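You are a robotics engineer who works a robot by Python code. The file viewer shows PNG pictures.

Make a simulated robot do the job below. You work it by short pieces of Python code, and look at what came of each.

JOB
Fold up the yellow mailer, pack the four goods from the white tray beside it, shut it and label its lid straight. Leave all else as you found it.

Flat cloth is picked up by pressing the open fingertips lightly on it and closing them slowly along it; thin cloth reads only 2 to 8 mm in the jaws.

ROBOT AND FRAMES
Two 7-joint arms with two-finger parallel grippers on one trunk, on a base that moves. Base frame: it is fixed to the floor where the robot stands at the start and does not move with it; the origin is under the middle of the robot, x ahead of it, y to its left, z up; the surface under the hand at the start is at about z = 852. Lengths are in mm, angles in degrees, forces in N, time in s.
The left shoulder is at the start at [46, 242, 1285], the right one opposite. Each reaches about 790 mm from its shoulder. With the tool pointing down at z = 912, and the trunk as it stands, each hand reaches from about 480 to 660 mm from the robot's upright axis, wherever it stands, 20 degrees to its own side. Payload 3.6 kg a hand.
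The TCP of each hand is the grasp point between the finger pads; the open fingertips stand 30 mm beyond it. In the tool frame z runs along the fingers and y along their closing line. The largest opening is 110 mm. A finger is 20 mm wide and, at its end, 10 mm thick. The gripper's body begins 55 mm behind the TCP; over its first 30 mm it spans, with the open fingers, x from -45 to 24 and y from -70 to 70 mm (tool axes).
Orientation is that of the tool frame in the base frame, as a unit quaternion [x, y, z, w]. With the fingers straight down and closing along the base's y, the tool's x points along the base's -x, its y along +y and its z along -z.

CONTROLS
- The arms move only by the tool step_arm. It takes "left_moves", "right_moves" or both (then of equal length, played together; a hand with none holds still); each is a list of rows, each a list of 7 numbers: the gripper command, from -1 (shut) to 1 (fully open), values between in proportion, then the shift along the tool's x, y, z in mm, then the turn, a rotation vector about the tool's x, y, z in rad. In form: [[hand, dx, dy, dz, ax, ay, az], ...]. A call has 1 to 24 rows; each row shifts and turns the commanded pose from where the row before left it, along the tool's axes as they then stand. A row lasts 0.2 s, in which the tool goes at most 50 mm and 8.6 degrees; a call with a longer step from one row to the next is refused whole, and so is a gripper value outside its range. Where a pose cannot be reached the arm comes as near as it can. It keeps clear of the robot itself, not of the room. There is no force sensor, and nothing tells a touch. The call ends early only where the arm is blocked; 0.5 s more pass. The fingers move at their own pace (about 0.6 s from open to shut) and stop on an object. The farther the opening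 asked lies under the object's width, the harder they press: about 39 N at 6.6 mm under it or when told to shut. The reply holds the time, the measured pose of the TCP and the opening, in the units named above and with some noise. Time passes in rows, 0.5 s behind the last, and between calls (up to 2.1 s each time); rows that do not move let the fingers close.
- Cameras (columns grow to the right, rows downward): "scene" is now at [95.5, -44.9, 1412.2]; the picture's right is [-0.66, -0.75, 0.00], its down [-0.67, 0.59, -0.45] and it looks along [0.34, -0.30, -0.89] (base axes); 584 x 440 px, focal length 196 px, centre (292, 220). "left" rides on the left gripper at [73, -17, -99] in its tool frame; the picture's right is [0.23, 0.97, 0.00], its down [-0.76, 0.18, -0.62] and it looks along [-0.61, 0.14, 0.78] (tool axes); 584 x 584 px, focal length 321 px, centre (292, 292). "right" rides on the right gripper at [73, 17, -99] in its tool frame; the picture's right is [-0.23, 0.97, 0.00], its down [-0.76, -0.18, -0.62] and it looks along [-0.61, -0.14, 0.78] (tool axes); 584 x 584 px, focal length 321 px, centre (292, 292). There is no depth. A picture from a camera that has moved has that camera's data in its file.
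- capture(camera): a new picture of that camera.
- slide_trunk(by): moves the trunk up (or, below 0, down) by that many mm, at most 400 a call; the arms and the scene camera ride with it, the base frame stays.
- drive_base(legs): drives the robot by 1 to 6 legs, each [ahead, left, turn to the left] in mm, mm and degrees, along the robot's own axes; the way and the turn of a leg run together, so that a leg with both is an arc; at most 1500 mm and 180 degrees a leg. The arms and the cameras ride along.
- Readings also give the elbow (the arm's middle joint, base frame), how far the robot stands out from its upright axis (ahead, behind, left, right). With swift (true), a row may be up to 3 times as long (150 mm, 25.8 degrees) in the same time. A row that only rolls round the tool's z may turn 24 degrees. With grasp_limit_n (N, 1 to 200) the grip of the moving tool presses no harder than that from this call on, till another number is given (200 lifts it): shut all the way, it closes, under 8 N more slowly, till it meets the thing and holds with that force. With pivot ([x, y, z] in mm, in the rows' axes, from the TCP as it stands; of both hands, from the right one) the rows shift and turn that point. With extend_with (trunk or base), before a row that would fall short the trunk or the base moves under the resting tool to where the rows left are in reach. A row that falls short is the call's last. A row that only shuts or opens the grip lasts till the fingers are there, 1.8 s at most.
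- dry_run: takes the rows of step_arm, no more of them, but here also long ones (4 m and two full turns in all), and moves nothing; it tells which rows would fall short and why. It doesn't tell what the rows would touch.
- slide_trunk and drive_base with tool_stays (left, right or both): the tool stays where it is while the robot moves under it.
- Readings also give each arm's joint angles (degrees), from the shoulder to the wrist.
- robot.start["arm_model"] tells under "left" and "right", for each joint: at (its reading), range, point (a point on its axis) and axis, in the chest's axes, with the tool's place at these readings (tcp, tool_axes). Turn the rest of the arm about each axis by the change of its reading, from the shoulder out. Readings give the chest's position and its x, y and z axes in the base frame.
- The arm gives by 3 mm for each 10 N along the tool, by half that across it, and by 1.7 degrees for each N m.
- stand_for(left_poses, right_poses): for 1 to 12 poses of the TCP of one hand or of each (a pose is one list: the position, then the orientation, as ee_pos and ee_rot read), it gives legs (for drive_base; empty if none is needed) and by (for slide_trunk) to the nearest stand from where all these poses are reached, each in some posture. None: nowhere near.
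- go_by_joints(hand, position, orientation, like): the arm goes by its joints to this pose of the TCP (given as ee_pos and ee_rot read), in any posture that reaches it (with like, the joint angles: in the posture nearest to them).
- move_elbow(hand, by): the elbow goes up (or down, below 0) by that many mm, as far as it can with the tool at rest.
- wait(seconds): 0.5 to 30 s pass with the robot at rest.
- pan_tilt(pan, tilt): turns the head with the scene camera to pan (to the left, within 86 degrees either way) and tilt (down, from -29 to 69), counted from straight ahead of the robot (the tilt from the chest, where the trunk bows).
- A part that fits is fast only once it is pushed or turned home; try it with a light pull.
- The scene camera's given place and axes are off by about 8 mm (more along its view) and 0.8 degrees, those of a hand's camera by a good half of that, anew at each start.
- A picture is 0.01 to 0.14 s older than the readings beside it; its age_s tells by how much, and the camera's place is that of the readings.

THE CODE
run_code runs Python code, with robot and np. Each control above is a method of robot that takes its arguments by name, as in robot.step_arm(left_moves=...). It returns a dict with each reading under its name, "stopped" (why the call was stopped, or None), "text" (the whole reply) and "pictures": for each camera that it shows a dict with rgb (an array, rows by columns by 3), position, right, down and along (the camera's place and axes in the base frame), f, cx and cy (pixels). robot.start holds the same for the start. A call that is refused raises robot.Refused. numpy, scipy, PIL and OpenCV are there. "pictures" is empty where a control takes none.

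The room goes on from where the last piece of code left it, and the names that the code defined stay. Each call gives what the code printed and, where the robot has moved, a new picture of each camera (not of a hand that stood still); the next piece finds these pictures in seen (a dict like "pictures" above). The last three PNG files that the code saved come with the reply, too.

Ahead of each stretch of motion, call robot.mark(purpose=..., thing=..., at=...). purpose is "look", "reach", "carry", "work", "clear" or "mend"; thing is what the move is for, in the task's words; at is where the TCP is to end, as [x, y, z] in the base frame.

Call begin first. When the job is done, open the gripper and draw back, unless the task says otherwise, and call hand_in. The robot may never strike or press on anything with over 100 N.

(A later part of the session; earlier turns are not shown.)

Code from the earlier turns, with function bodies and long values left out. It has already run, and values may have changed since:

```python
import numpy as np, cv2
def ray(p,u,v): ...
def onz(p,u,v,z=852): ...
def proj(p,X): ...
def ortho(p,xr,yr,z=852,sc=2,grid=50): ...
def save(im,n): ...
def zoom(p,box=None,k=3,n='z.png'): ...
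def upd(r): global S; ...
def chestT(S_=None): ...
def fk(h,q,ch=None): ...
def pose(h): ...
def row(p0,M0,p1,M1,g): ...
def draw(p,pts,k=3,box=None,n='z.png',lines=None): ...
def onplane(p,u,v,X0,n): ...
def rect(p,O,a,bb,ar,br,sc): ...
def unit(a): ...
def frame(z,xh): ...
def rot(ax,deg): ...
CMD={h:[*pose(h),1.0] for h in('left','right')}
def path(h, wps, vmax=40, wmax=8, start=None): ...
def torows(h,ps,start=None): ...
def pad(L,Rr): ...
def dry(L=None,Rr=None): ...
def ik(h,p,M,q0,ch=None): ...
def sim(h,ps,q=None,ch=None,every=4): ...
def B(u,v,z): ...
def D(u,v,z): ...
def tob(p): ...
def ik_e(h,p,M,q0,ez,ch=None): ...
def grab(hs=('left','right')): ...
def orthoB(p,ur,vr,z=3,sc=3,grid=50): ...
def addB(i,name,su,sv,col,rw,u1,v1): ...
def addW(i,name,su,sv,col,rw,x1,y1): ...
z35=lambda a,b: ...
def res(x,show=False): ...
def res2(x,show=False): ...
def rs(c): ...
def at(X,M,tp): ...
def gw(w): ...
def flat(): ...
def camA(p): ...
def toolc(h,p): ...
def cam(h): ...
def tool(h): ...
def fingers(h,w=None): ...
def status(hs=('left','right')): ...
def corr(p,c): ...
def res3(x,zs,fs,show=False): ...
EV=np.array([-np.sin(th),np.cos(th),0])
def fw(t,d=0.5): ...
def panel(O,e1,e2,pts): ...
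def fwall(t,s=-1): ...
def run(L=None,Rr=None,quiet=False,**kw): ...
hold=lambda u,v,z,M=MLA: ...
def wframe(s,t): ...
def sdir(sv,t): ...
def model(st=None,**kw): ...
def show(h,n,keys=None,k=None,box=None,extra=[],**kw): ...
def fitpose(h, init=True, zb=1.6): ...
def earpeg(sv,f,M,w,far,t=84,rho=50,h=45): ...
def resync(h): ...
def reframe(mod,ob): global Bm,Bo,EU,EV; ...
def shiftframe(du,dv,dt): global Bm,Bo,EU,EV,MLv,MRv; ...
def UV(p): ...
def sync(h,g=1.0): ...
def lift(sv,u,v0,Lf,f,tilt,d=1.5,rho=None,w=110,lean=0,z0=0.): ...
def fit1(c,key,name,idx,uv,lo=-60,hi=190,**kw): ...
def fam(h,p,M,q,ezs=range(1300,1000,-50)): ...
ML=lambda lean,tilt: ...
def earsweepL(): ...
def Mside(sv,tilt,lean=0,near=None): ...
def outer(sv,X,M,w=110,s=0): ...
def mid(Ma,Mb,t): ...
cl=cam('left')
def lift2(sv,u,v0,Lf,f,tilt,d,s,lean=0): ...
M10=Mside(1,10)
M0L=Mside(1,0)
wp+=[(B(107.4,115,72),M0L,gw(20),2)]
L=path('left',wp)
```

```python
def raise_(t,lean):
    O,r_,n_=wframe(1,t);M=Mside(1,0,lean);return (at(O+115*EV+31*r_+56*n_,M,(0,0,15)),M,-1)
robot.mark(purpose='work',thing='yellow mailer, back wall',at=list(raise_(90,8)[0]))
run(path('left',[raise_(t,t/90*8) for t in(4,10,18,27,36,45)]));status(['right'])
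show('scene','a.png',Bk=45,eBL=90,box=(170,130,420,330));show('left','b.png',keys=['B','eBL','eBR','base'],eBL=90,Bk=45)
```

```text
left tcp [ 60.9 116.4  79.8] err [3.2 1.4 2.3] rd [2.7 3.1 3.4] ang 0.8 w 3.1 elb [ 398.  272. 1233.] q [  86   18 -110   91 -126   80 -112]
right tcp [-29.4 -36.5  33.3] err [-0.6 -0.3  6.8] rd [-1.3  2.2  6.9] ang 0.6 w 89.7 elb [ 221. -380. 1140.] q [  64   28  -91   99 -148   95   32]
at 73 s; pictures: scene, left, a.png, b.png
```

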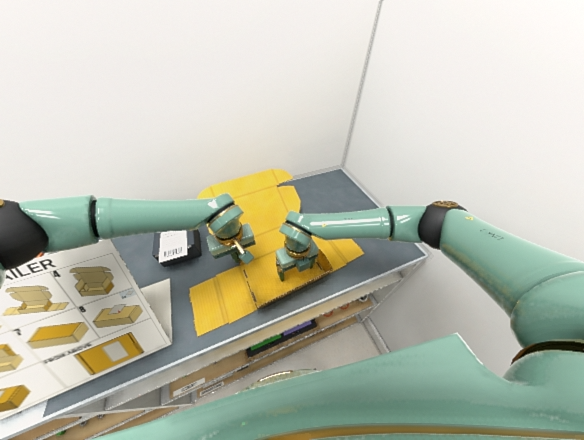

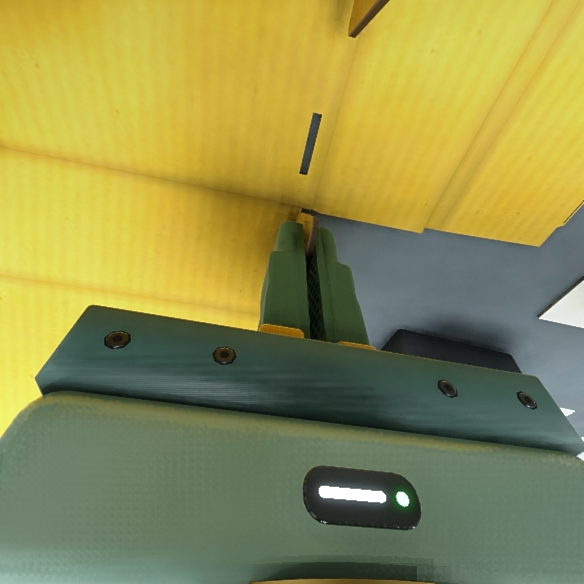

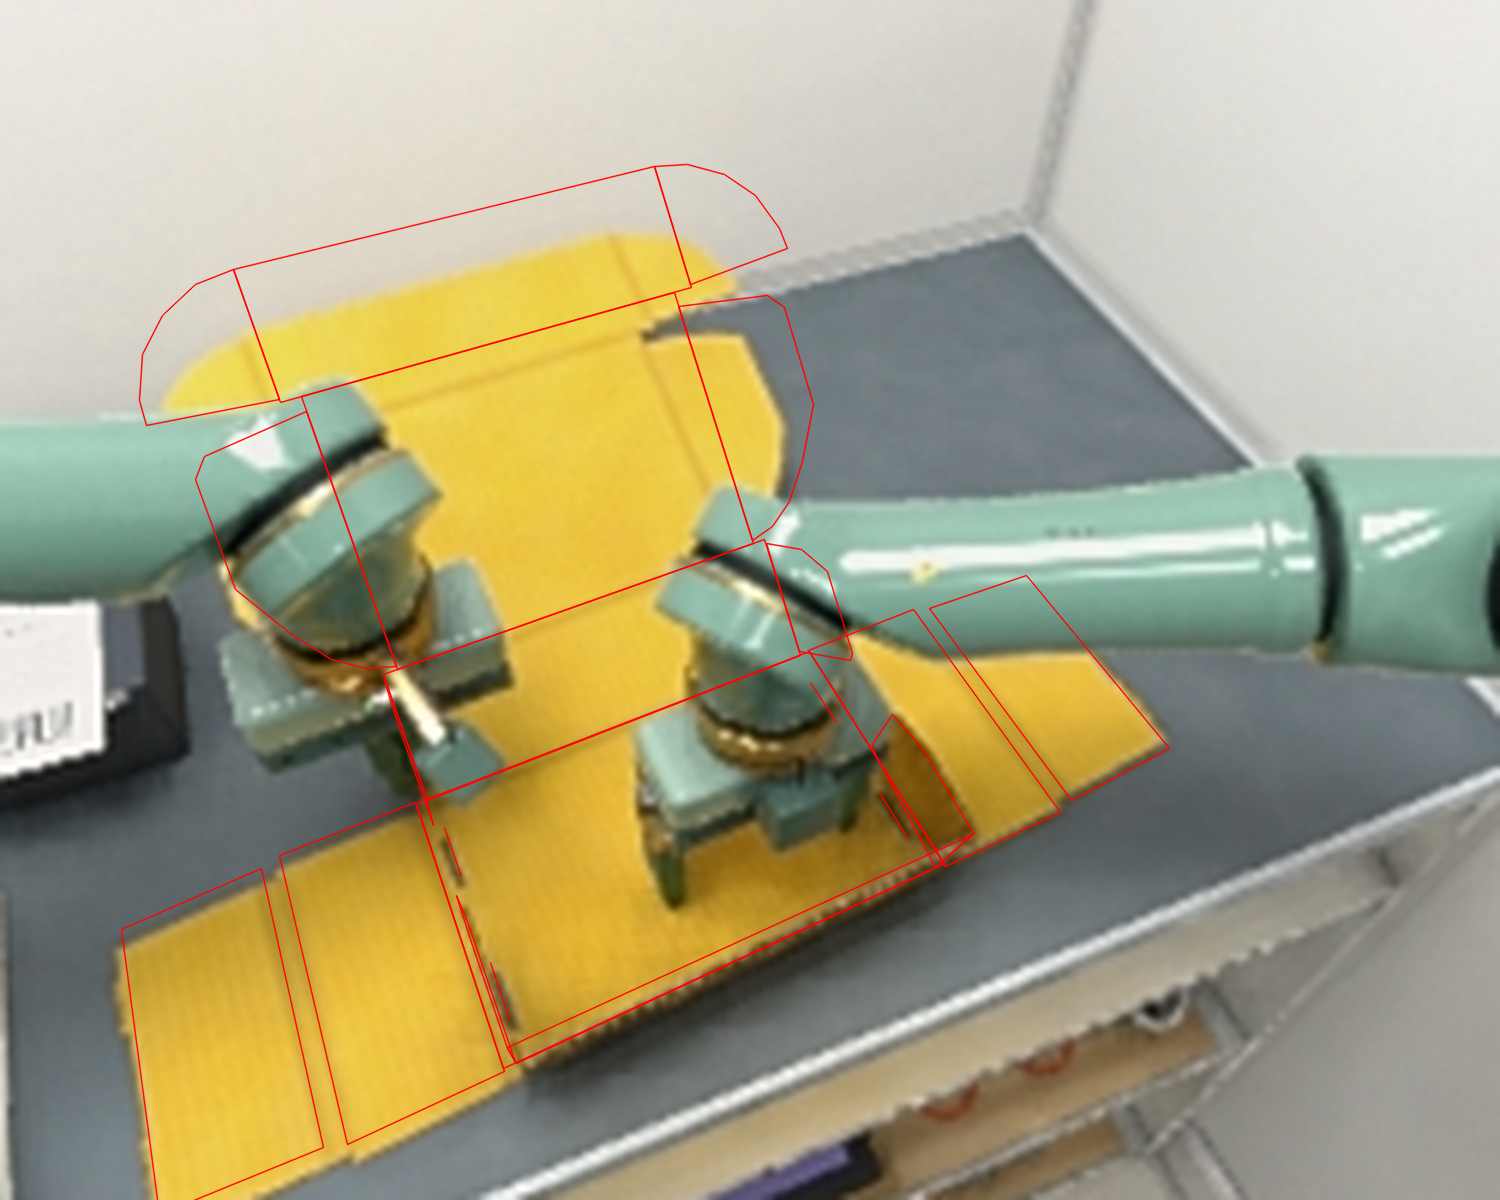

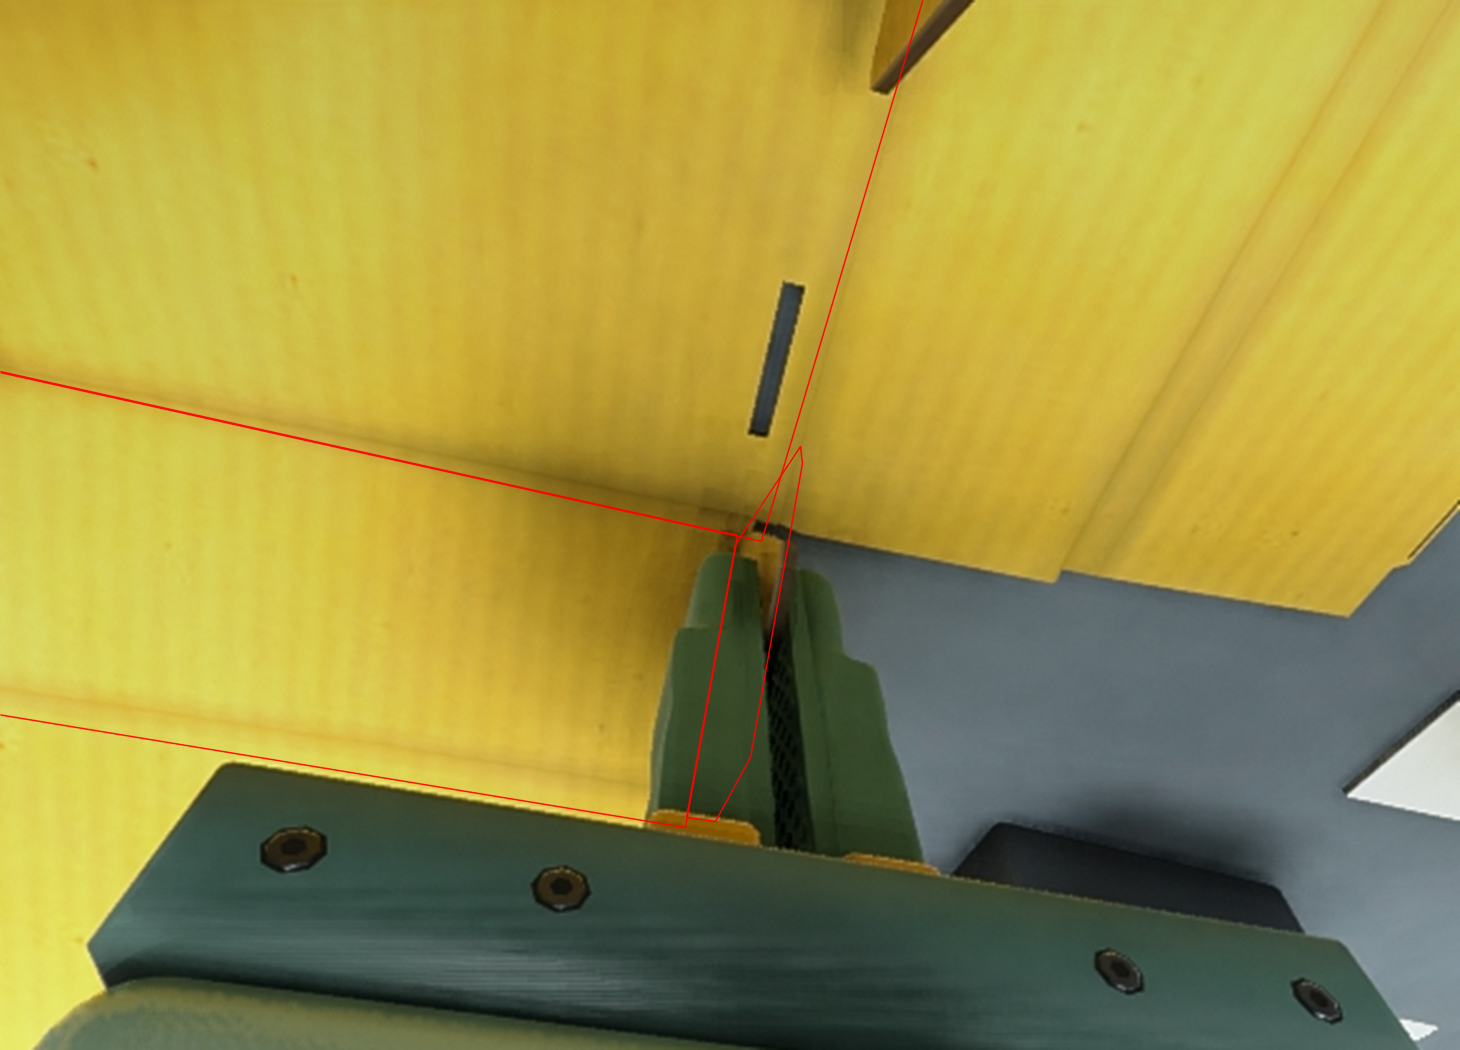

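```python
cl=cam('left');cr=cam('right');cs=cam('scene')
save(orthoB(cl,(-60,160),(-40,300),z=2.7,sc=4,grid=10),'a.png')
save(orthoB(cr,(-100,60),(-140,140),z=2.7,sc=4,grid=10),'b.png')
zoom(cl,(220,150,420,350),6,'c.png')
```

```text
at 73 s; pictures: a.png, b.png, c.png
```

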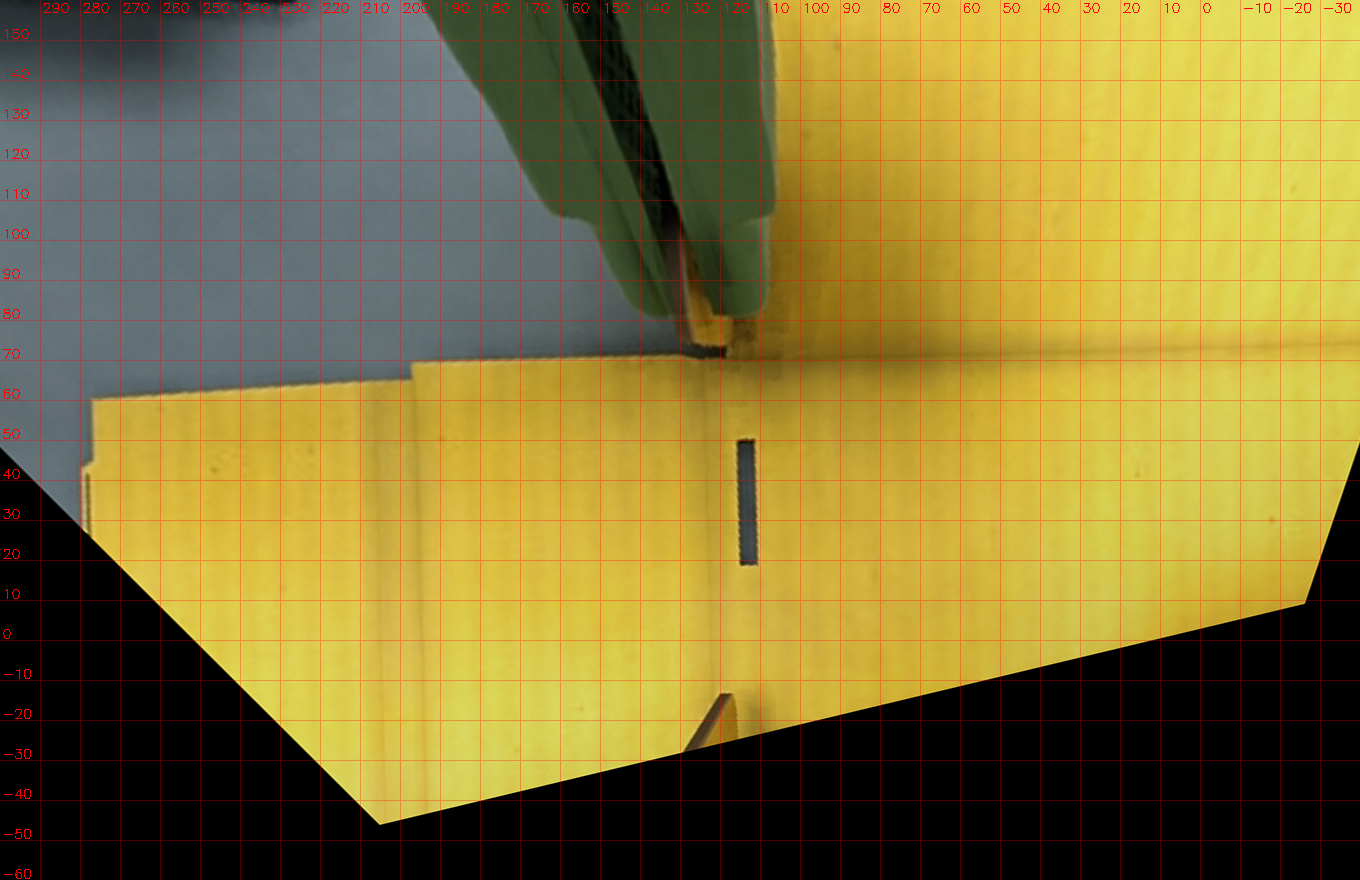

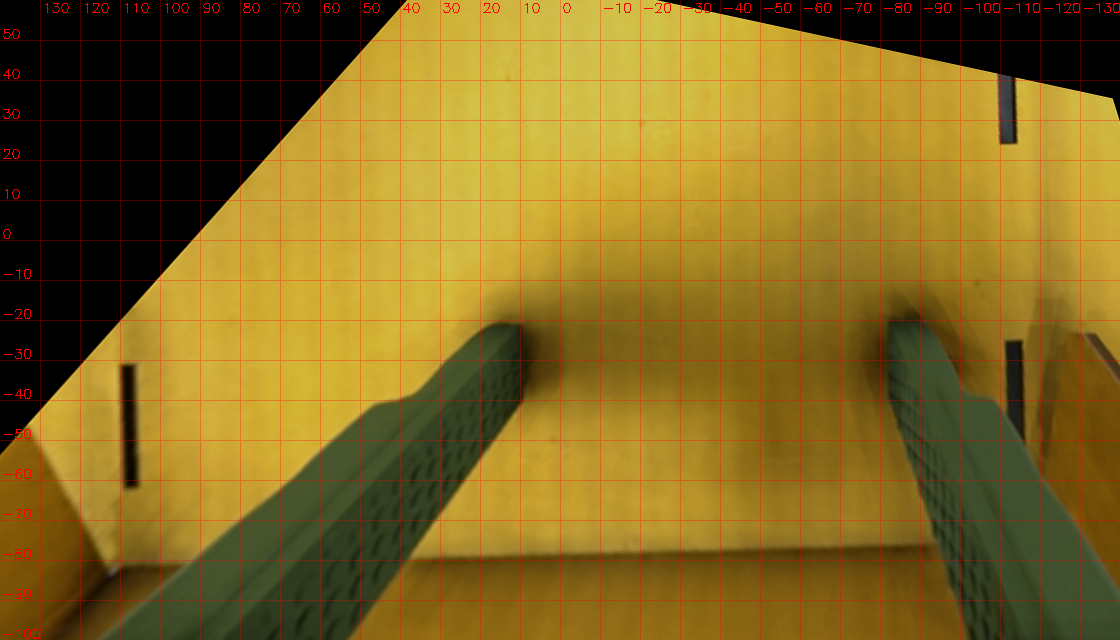

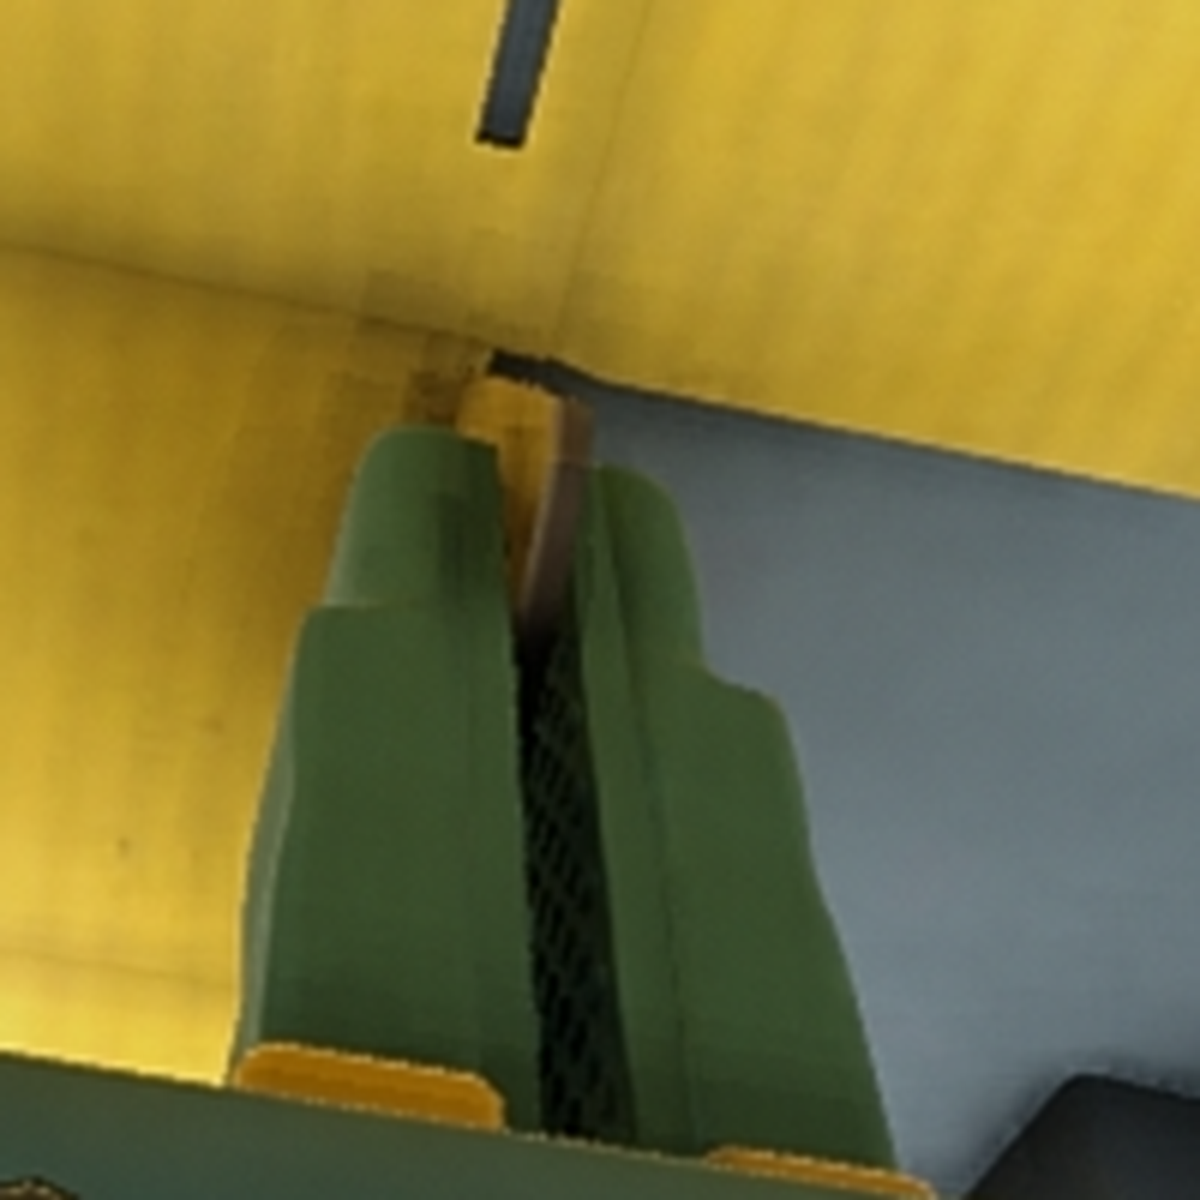

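```python
reframe([(40.4,111.5),(-40.4,111.5),(24.9,-111.5),(-24.9,-111.5),(77.7,195)],[(34.5,112.3),(-46.5,109),(24.2,-111.3),(-25,-112.8),(69.5,196)])
def earhold(t,lean,sv=1):
    O,r_,n_=wframe(1,t);M=Mside(1,0,lean);return at(O+sv*115.3*EV+28*r_+51*n_,M,(0,0,9)),M
p,M=earhold(13,-25)
L=path('left',[(None,None,gw(24),2),(p,M,gw(24),4)])
sim('left',L+path('left',[earhold(t,t-38)+(-1,) for t in range(15,70,6)]+[earhold(t,31)+(-1,) for t in(75,82,90)],start=L[-1]))
if dry(L):
    robot.mark(purpose='mend',thing='yellow mailer, back left ear',at=list(p))
    run(L,path('right',[(CMD['right'][0]+[0,0,-2],None,None,3)]),grasp_limit_n=200)
show('scene','a.png',Bk=13,eBL=90,box=(170,130,420,330));show('left','b.png',keys=['B','eBL','eBR','base','s1L'],eBL=90,Bk=13)
```

```text
shift [-3.2 -0.7] turn 1.48 res [[-0.2, -0.5], [0.0, 0.7], [0.4, -0.3], [-0.2, -0.1], [-0.0, 0.2]]
left 3 [  83.   15. -107.   74. -109.   85. -134.] e 0.1 elbow [ 410.  233. 1220.] wrist [ 506.  -17. 1110.]
left 7 [  82.   12. -107.   64. -102.   89. -144.] e 0.1 elbow [ 407.  218. 1214.] wrist [ 534.  -16. 1101.]
left 11 [  87.   17. -114.   92. -128.   77. -105.] e 0.0 elbow [ 414.  242. 1235.] wrist [ 428.  -17. 1107.]
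left 15 [  88.    9. -127.  105. -162.   87.  -76.] e 0.0 elbow [ 410.  204. 1237.] wrist [ 328.  -17. 1068.]
left 18 [  86.    8. -128.  104. -164.   88.  -73.] e 0.0 elbow [ 407.  196. 1225.] wrist [ 315.  -17. 1052.]
dry 6 every row is in reach
left tcp [ 95.6 116.1  66. ] err [-0.4  0.8  0.8] rd [-1.5 -0.6  2.4] ang 0.3 w 24.2 elb [ 388.  211. 1204.] q [  80    7 -107   49  -97   98 -158]
right tcp [-27.2 -35.1  33.2] err [-0.7 -0.3  8.7] rd [-1.4  2.2  8.8] ang 0.6 w 89.7 elb [ 222. -381. 1141.] q [  64   28  -91   98 -148   95   32]
at 75 s; pictures: scene, left, a.png, b.png
```

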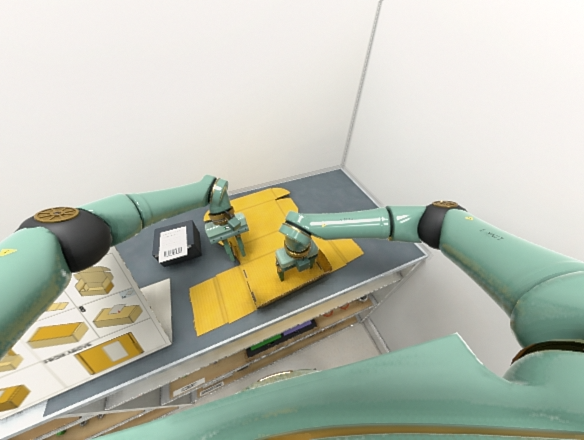

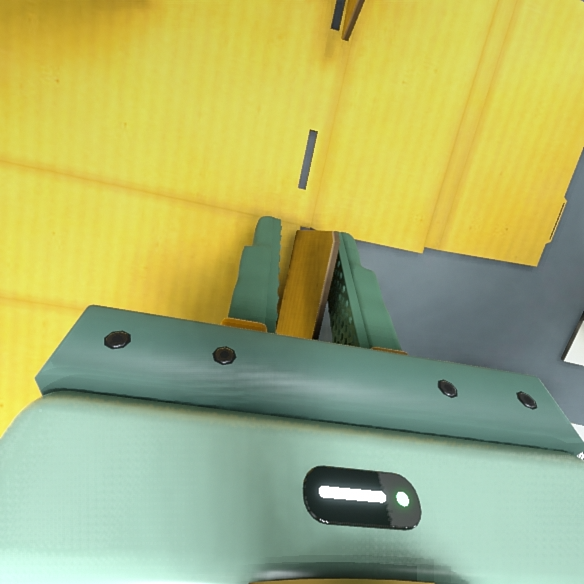

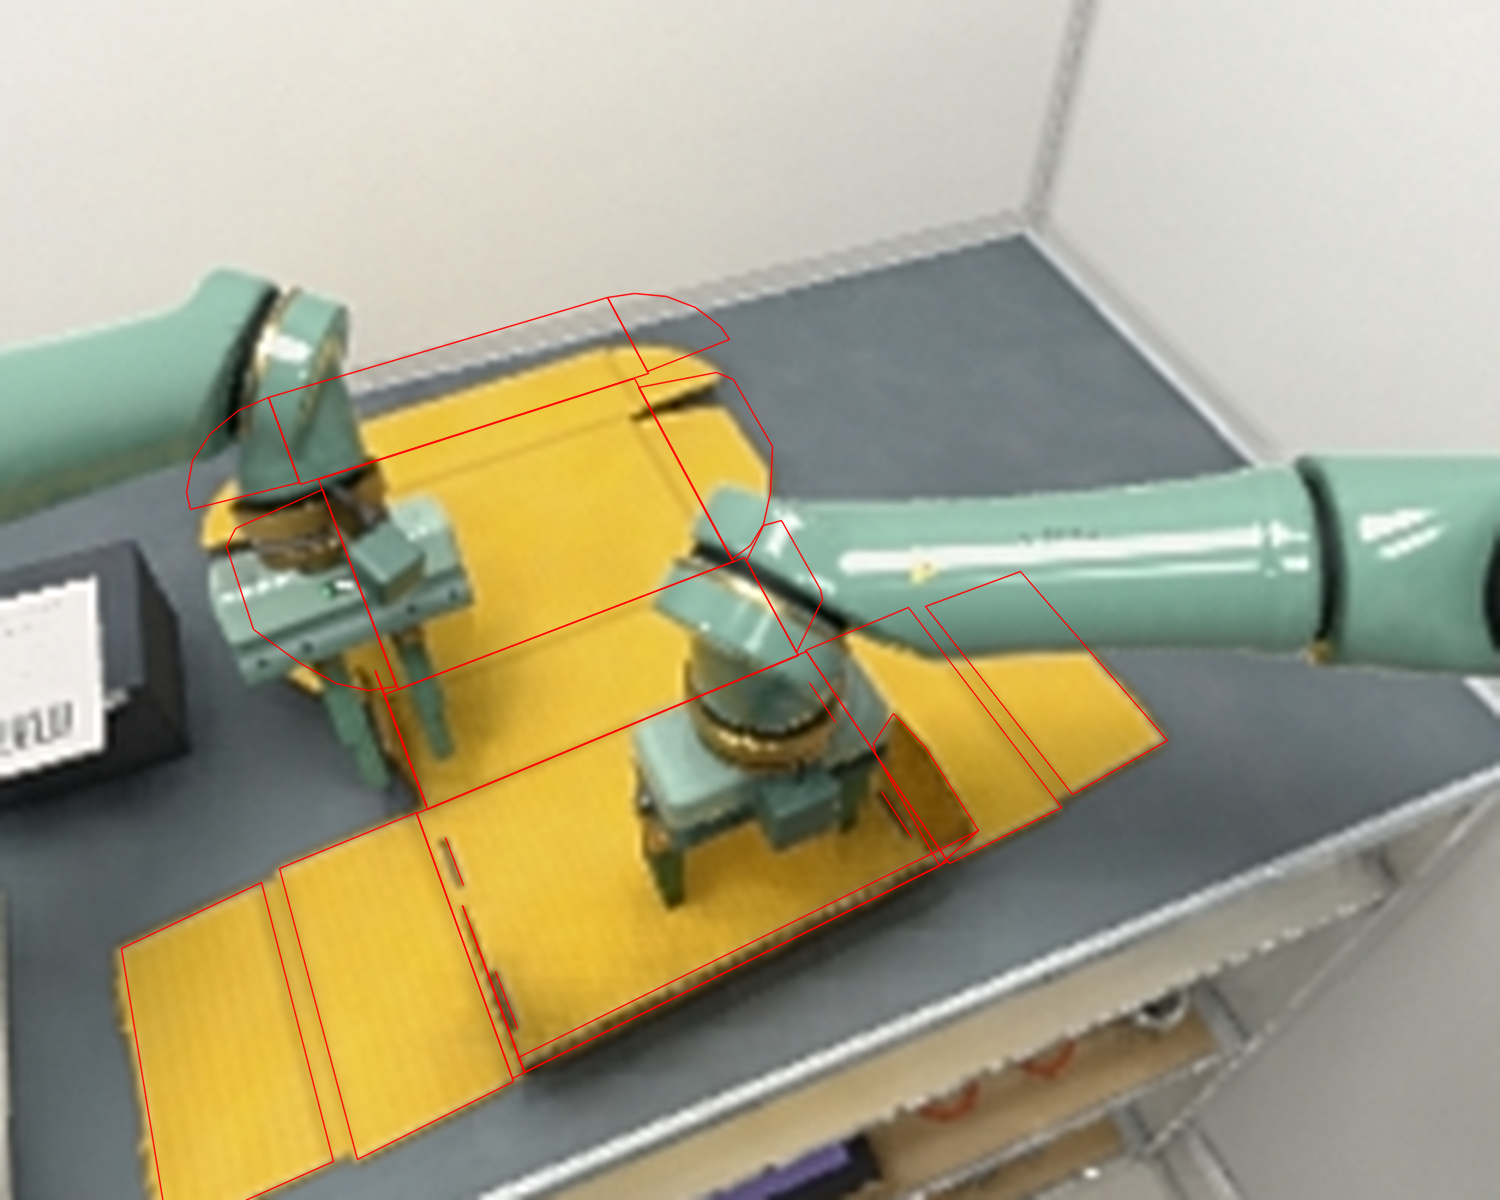

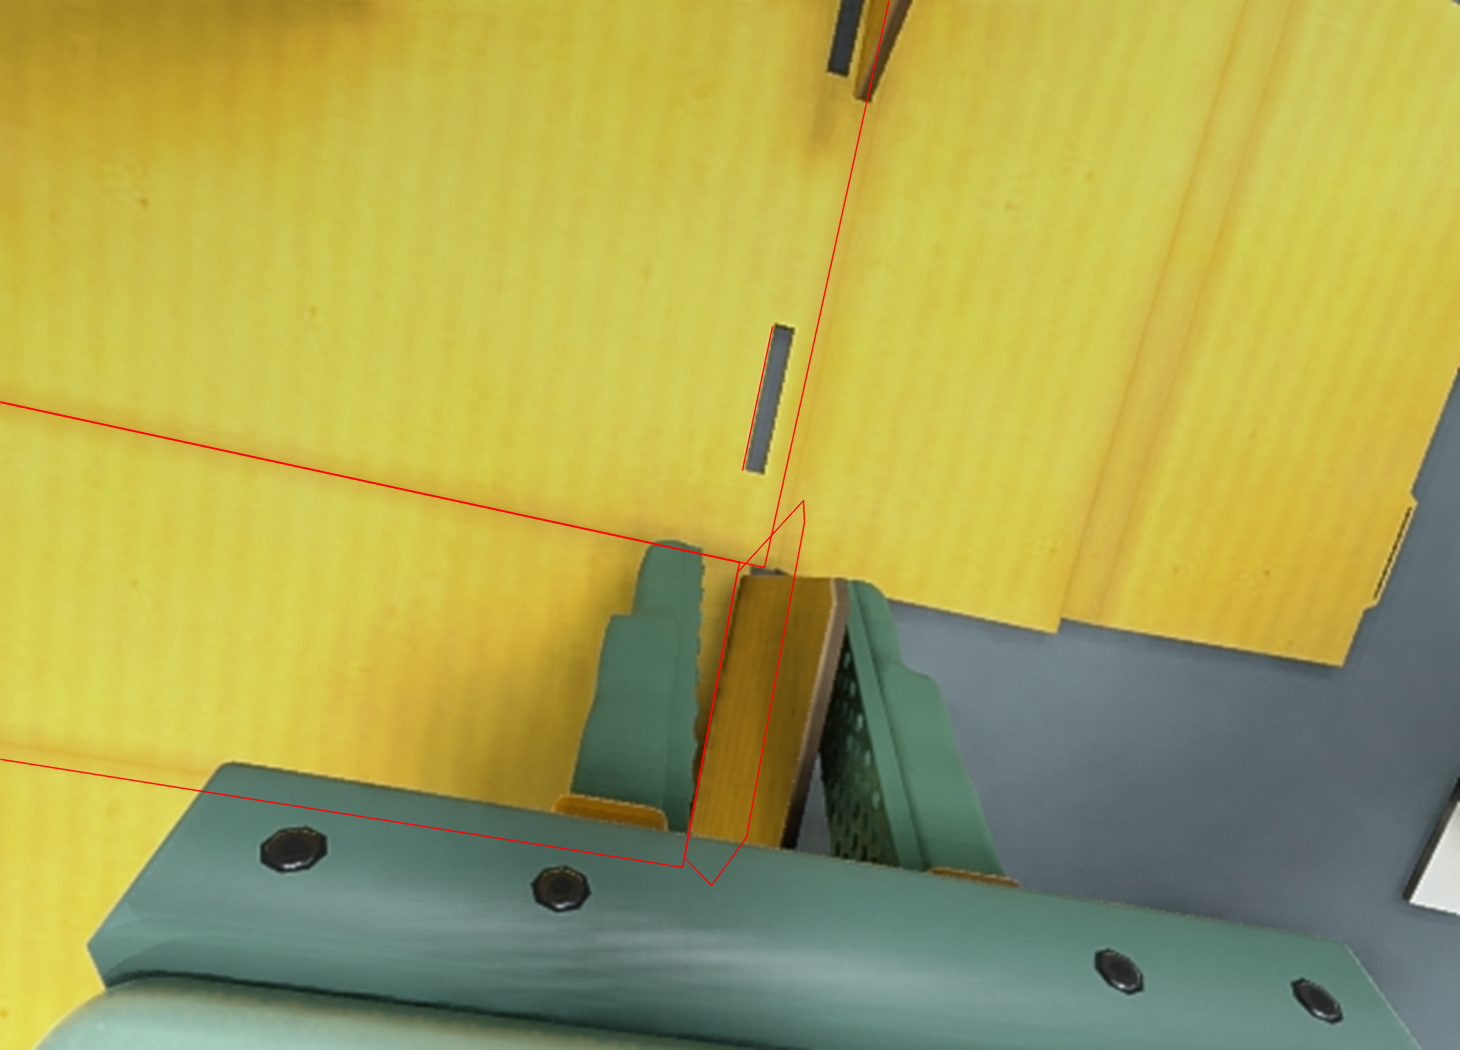

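```python
shiftframe(0.5,1.2,0)
p,M=earhold(1,-25)
robot.mark(purpose='work',thing='yellow mailer, back wall',at=list(earhold(90,30)[0]))
L1=path('left',[(p,M,gw(24),2),(p,M,-1,3)])
L2=path('left',[earhold(t,t-26)+(-1,) for t in(4,10,17,24,31,38,45,51,56)],start=L1[-1])
if dry(L1+L2):
    run(L1);run(L2);status(['right'])
show('scene','a.png',Bk=56,eBL=90,box=(170,130,420,330));show('left','b.png',keys=['B','eBL','eBR','base','s1L'],eBL=90,Bk=56)
```

```text
dry 14 every row is in reach
left tcp [108.1 115.7  61.2] err [0.8 0.4 0.5] rd [-0.7 -0.6  0.7] ang 0.4 w 2.2 elb [ 385.  199. 1198.] q [  79    5 -108   42  -97   99 -163]
left tcp [ 45.2 116.5  63.2] err [-0.1  1.2  2.7] rd [ 0.2 -0.4  2.9] ang 0.6 w 2.2 elb [ 400.  242. 1234.] q [  88   12 -124  104 -162   88  -80]
right tcp [-28.4 -32.9  32.2] err [-1.3  3.1  7.7] rd [-0.9  2.4  8.8] ang 0.3 w 89.7 elb [ 222. -381. 1141.] q [  64   28  -91   98 -148   95   32]
at 80 s; pictures: scene, left, a.png, b.png
```

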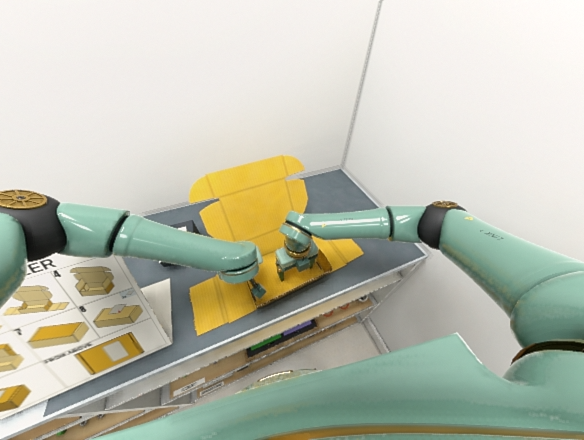

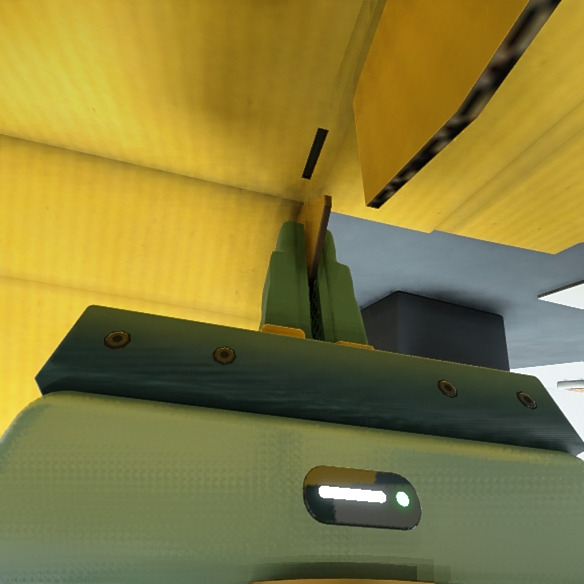

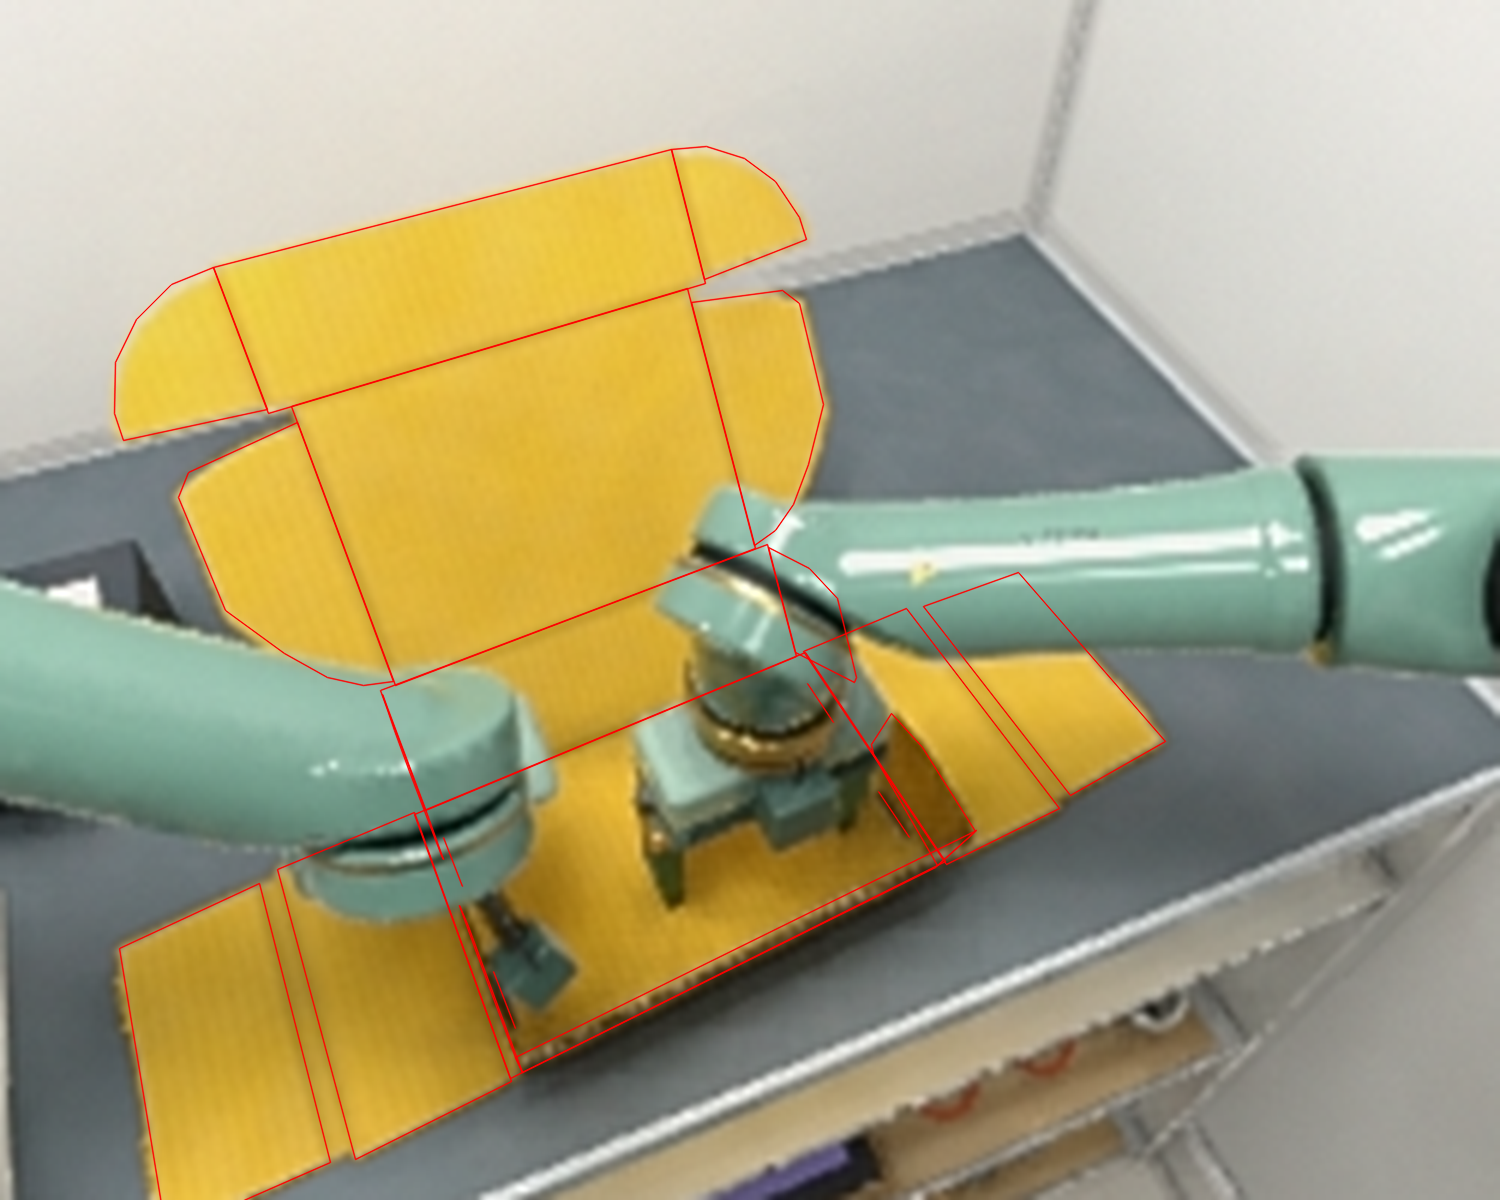

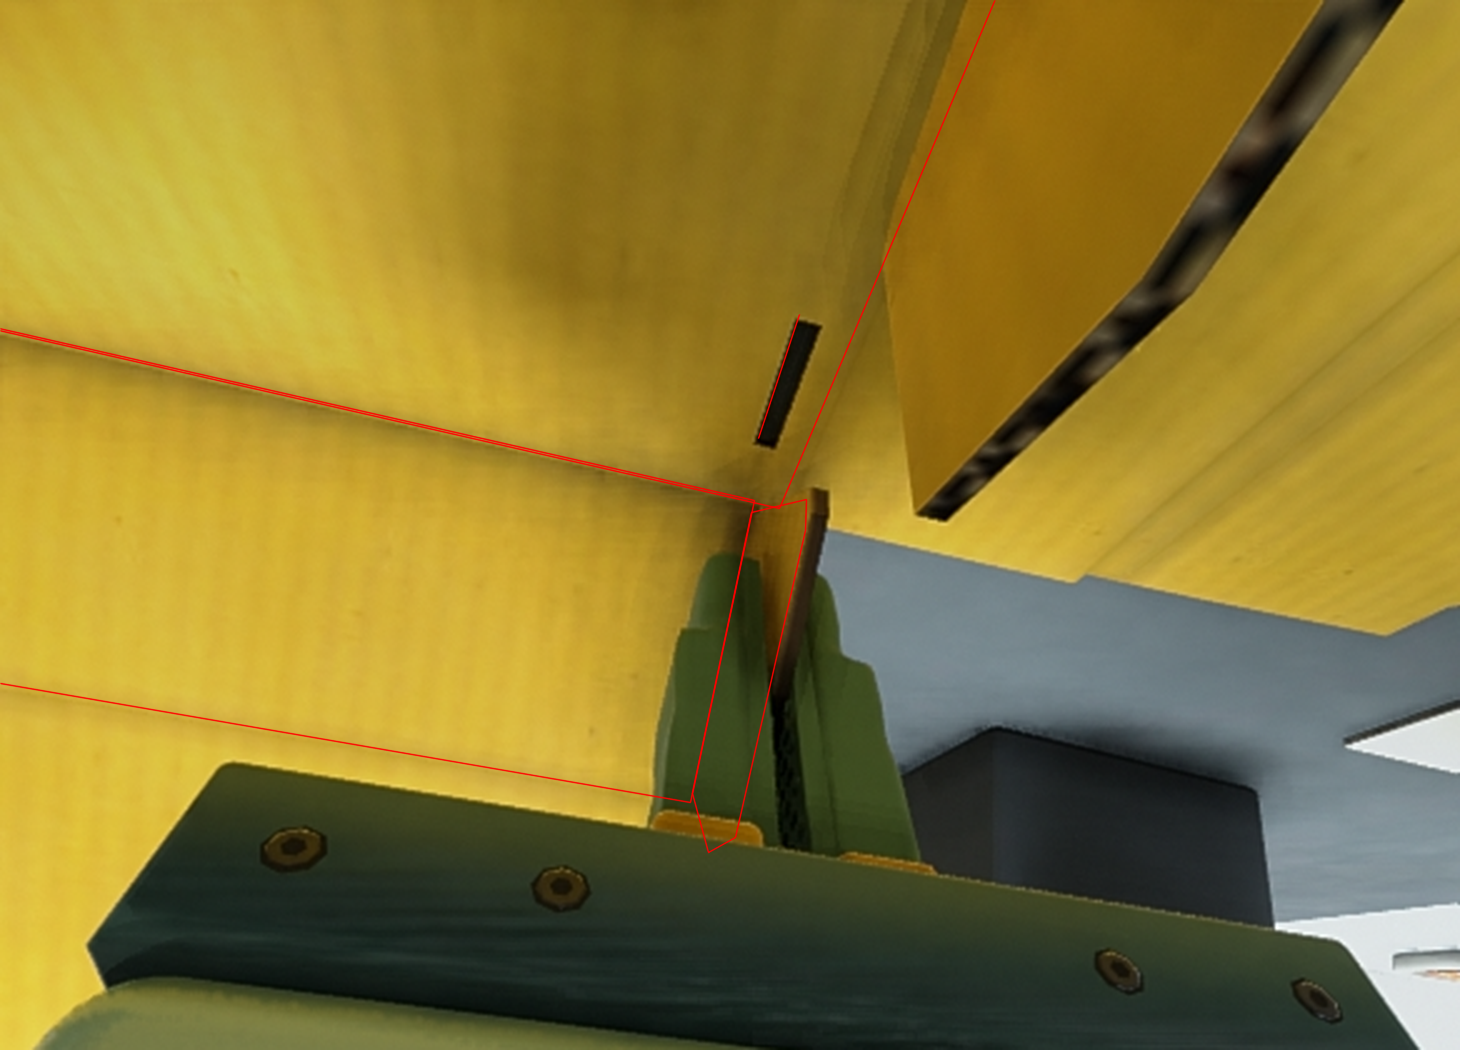

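```python
L=path('left',[(None,None,-1,1)]+[earhold(t,l)+(-1,) for t,l in((62,30),(69,29),(76,27),(83,25),(90,23))])
if dry(L): run(L,grasp_limit_n=5);status(['right'])
show('scene','a.png',Bk=85,eBL=90,box=(150,110,420,330),k=5);show('left','b.png',keys=['B','eBL','eBR','base','s1L'],eBL=90,Bk=85)
```

```text
dry 6 every row is in reach
left tcp [ 20.8 115.3  38.5] err [-1.  -0.   1.2] rd [-0.2 -1.2  2.6] ang 0.7 w 3.0 elb [ 397.  242. 1220.] q [  84   12 -122  103 -157   84  -82]
right tcp [-28.3 -32.9  32.2] err [-1.3  3.1  7.7] rd [-0.8  2.4  8.9] ang 0.3 w 89.8 elb [ 222. -381. 1141.] q [  64   28  -91   98 -148   95   32]
at 81 s; pictures: scene, left, a.png, b.png
```

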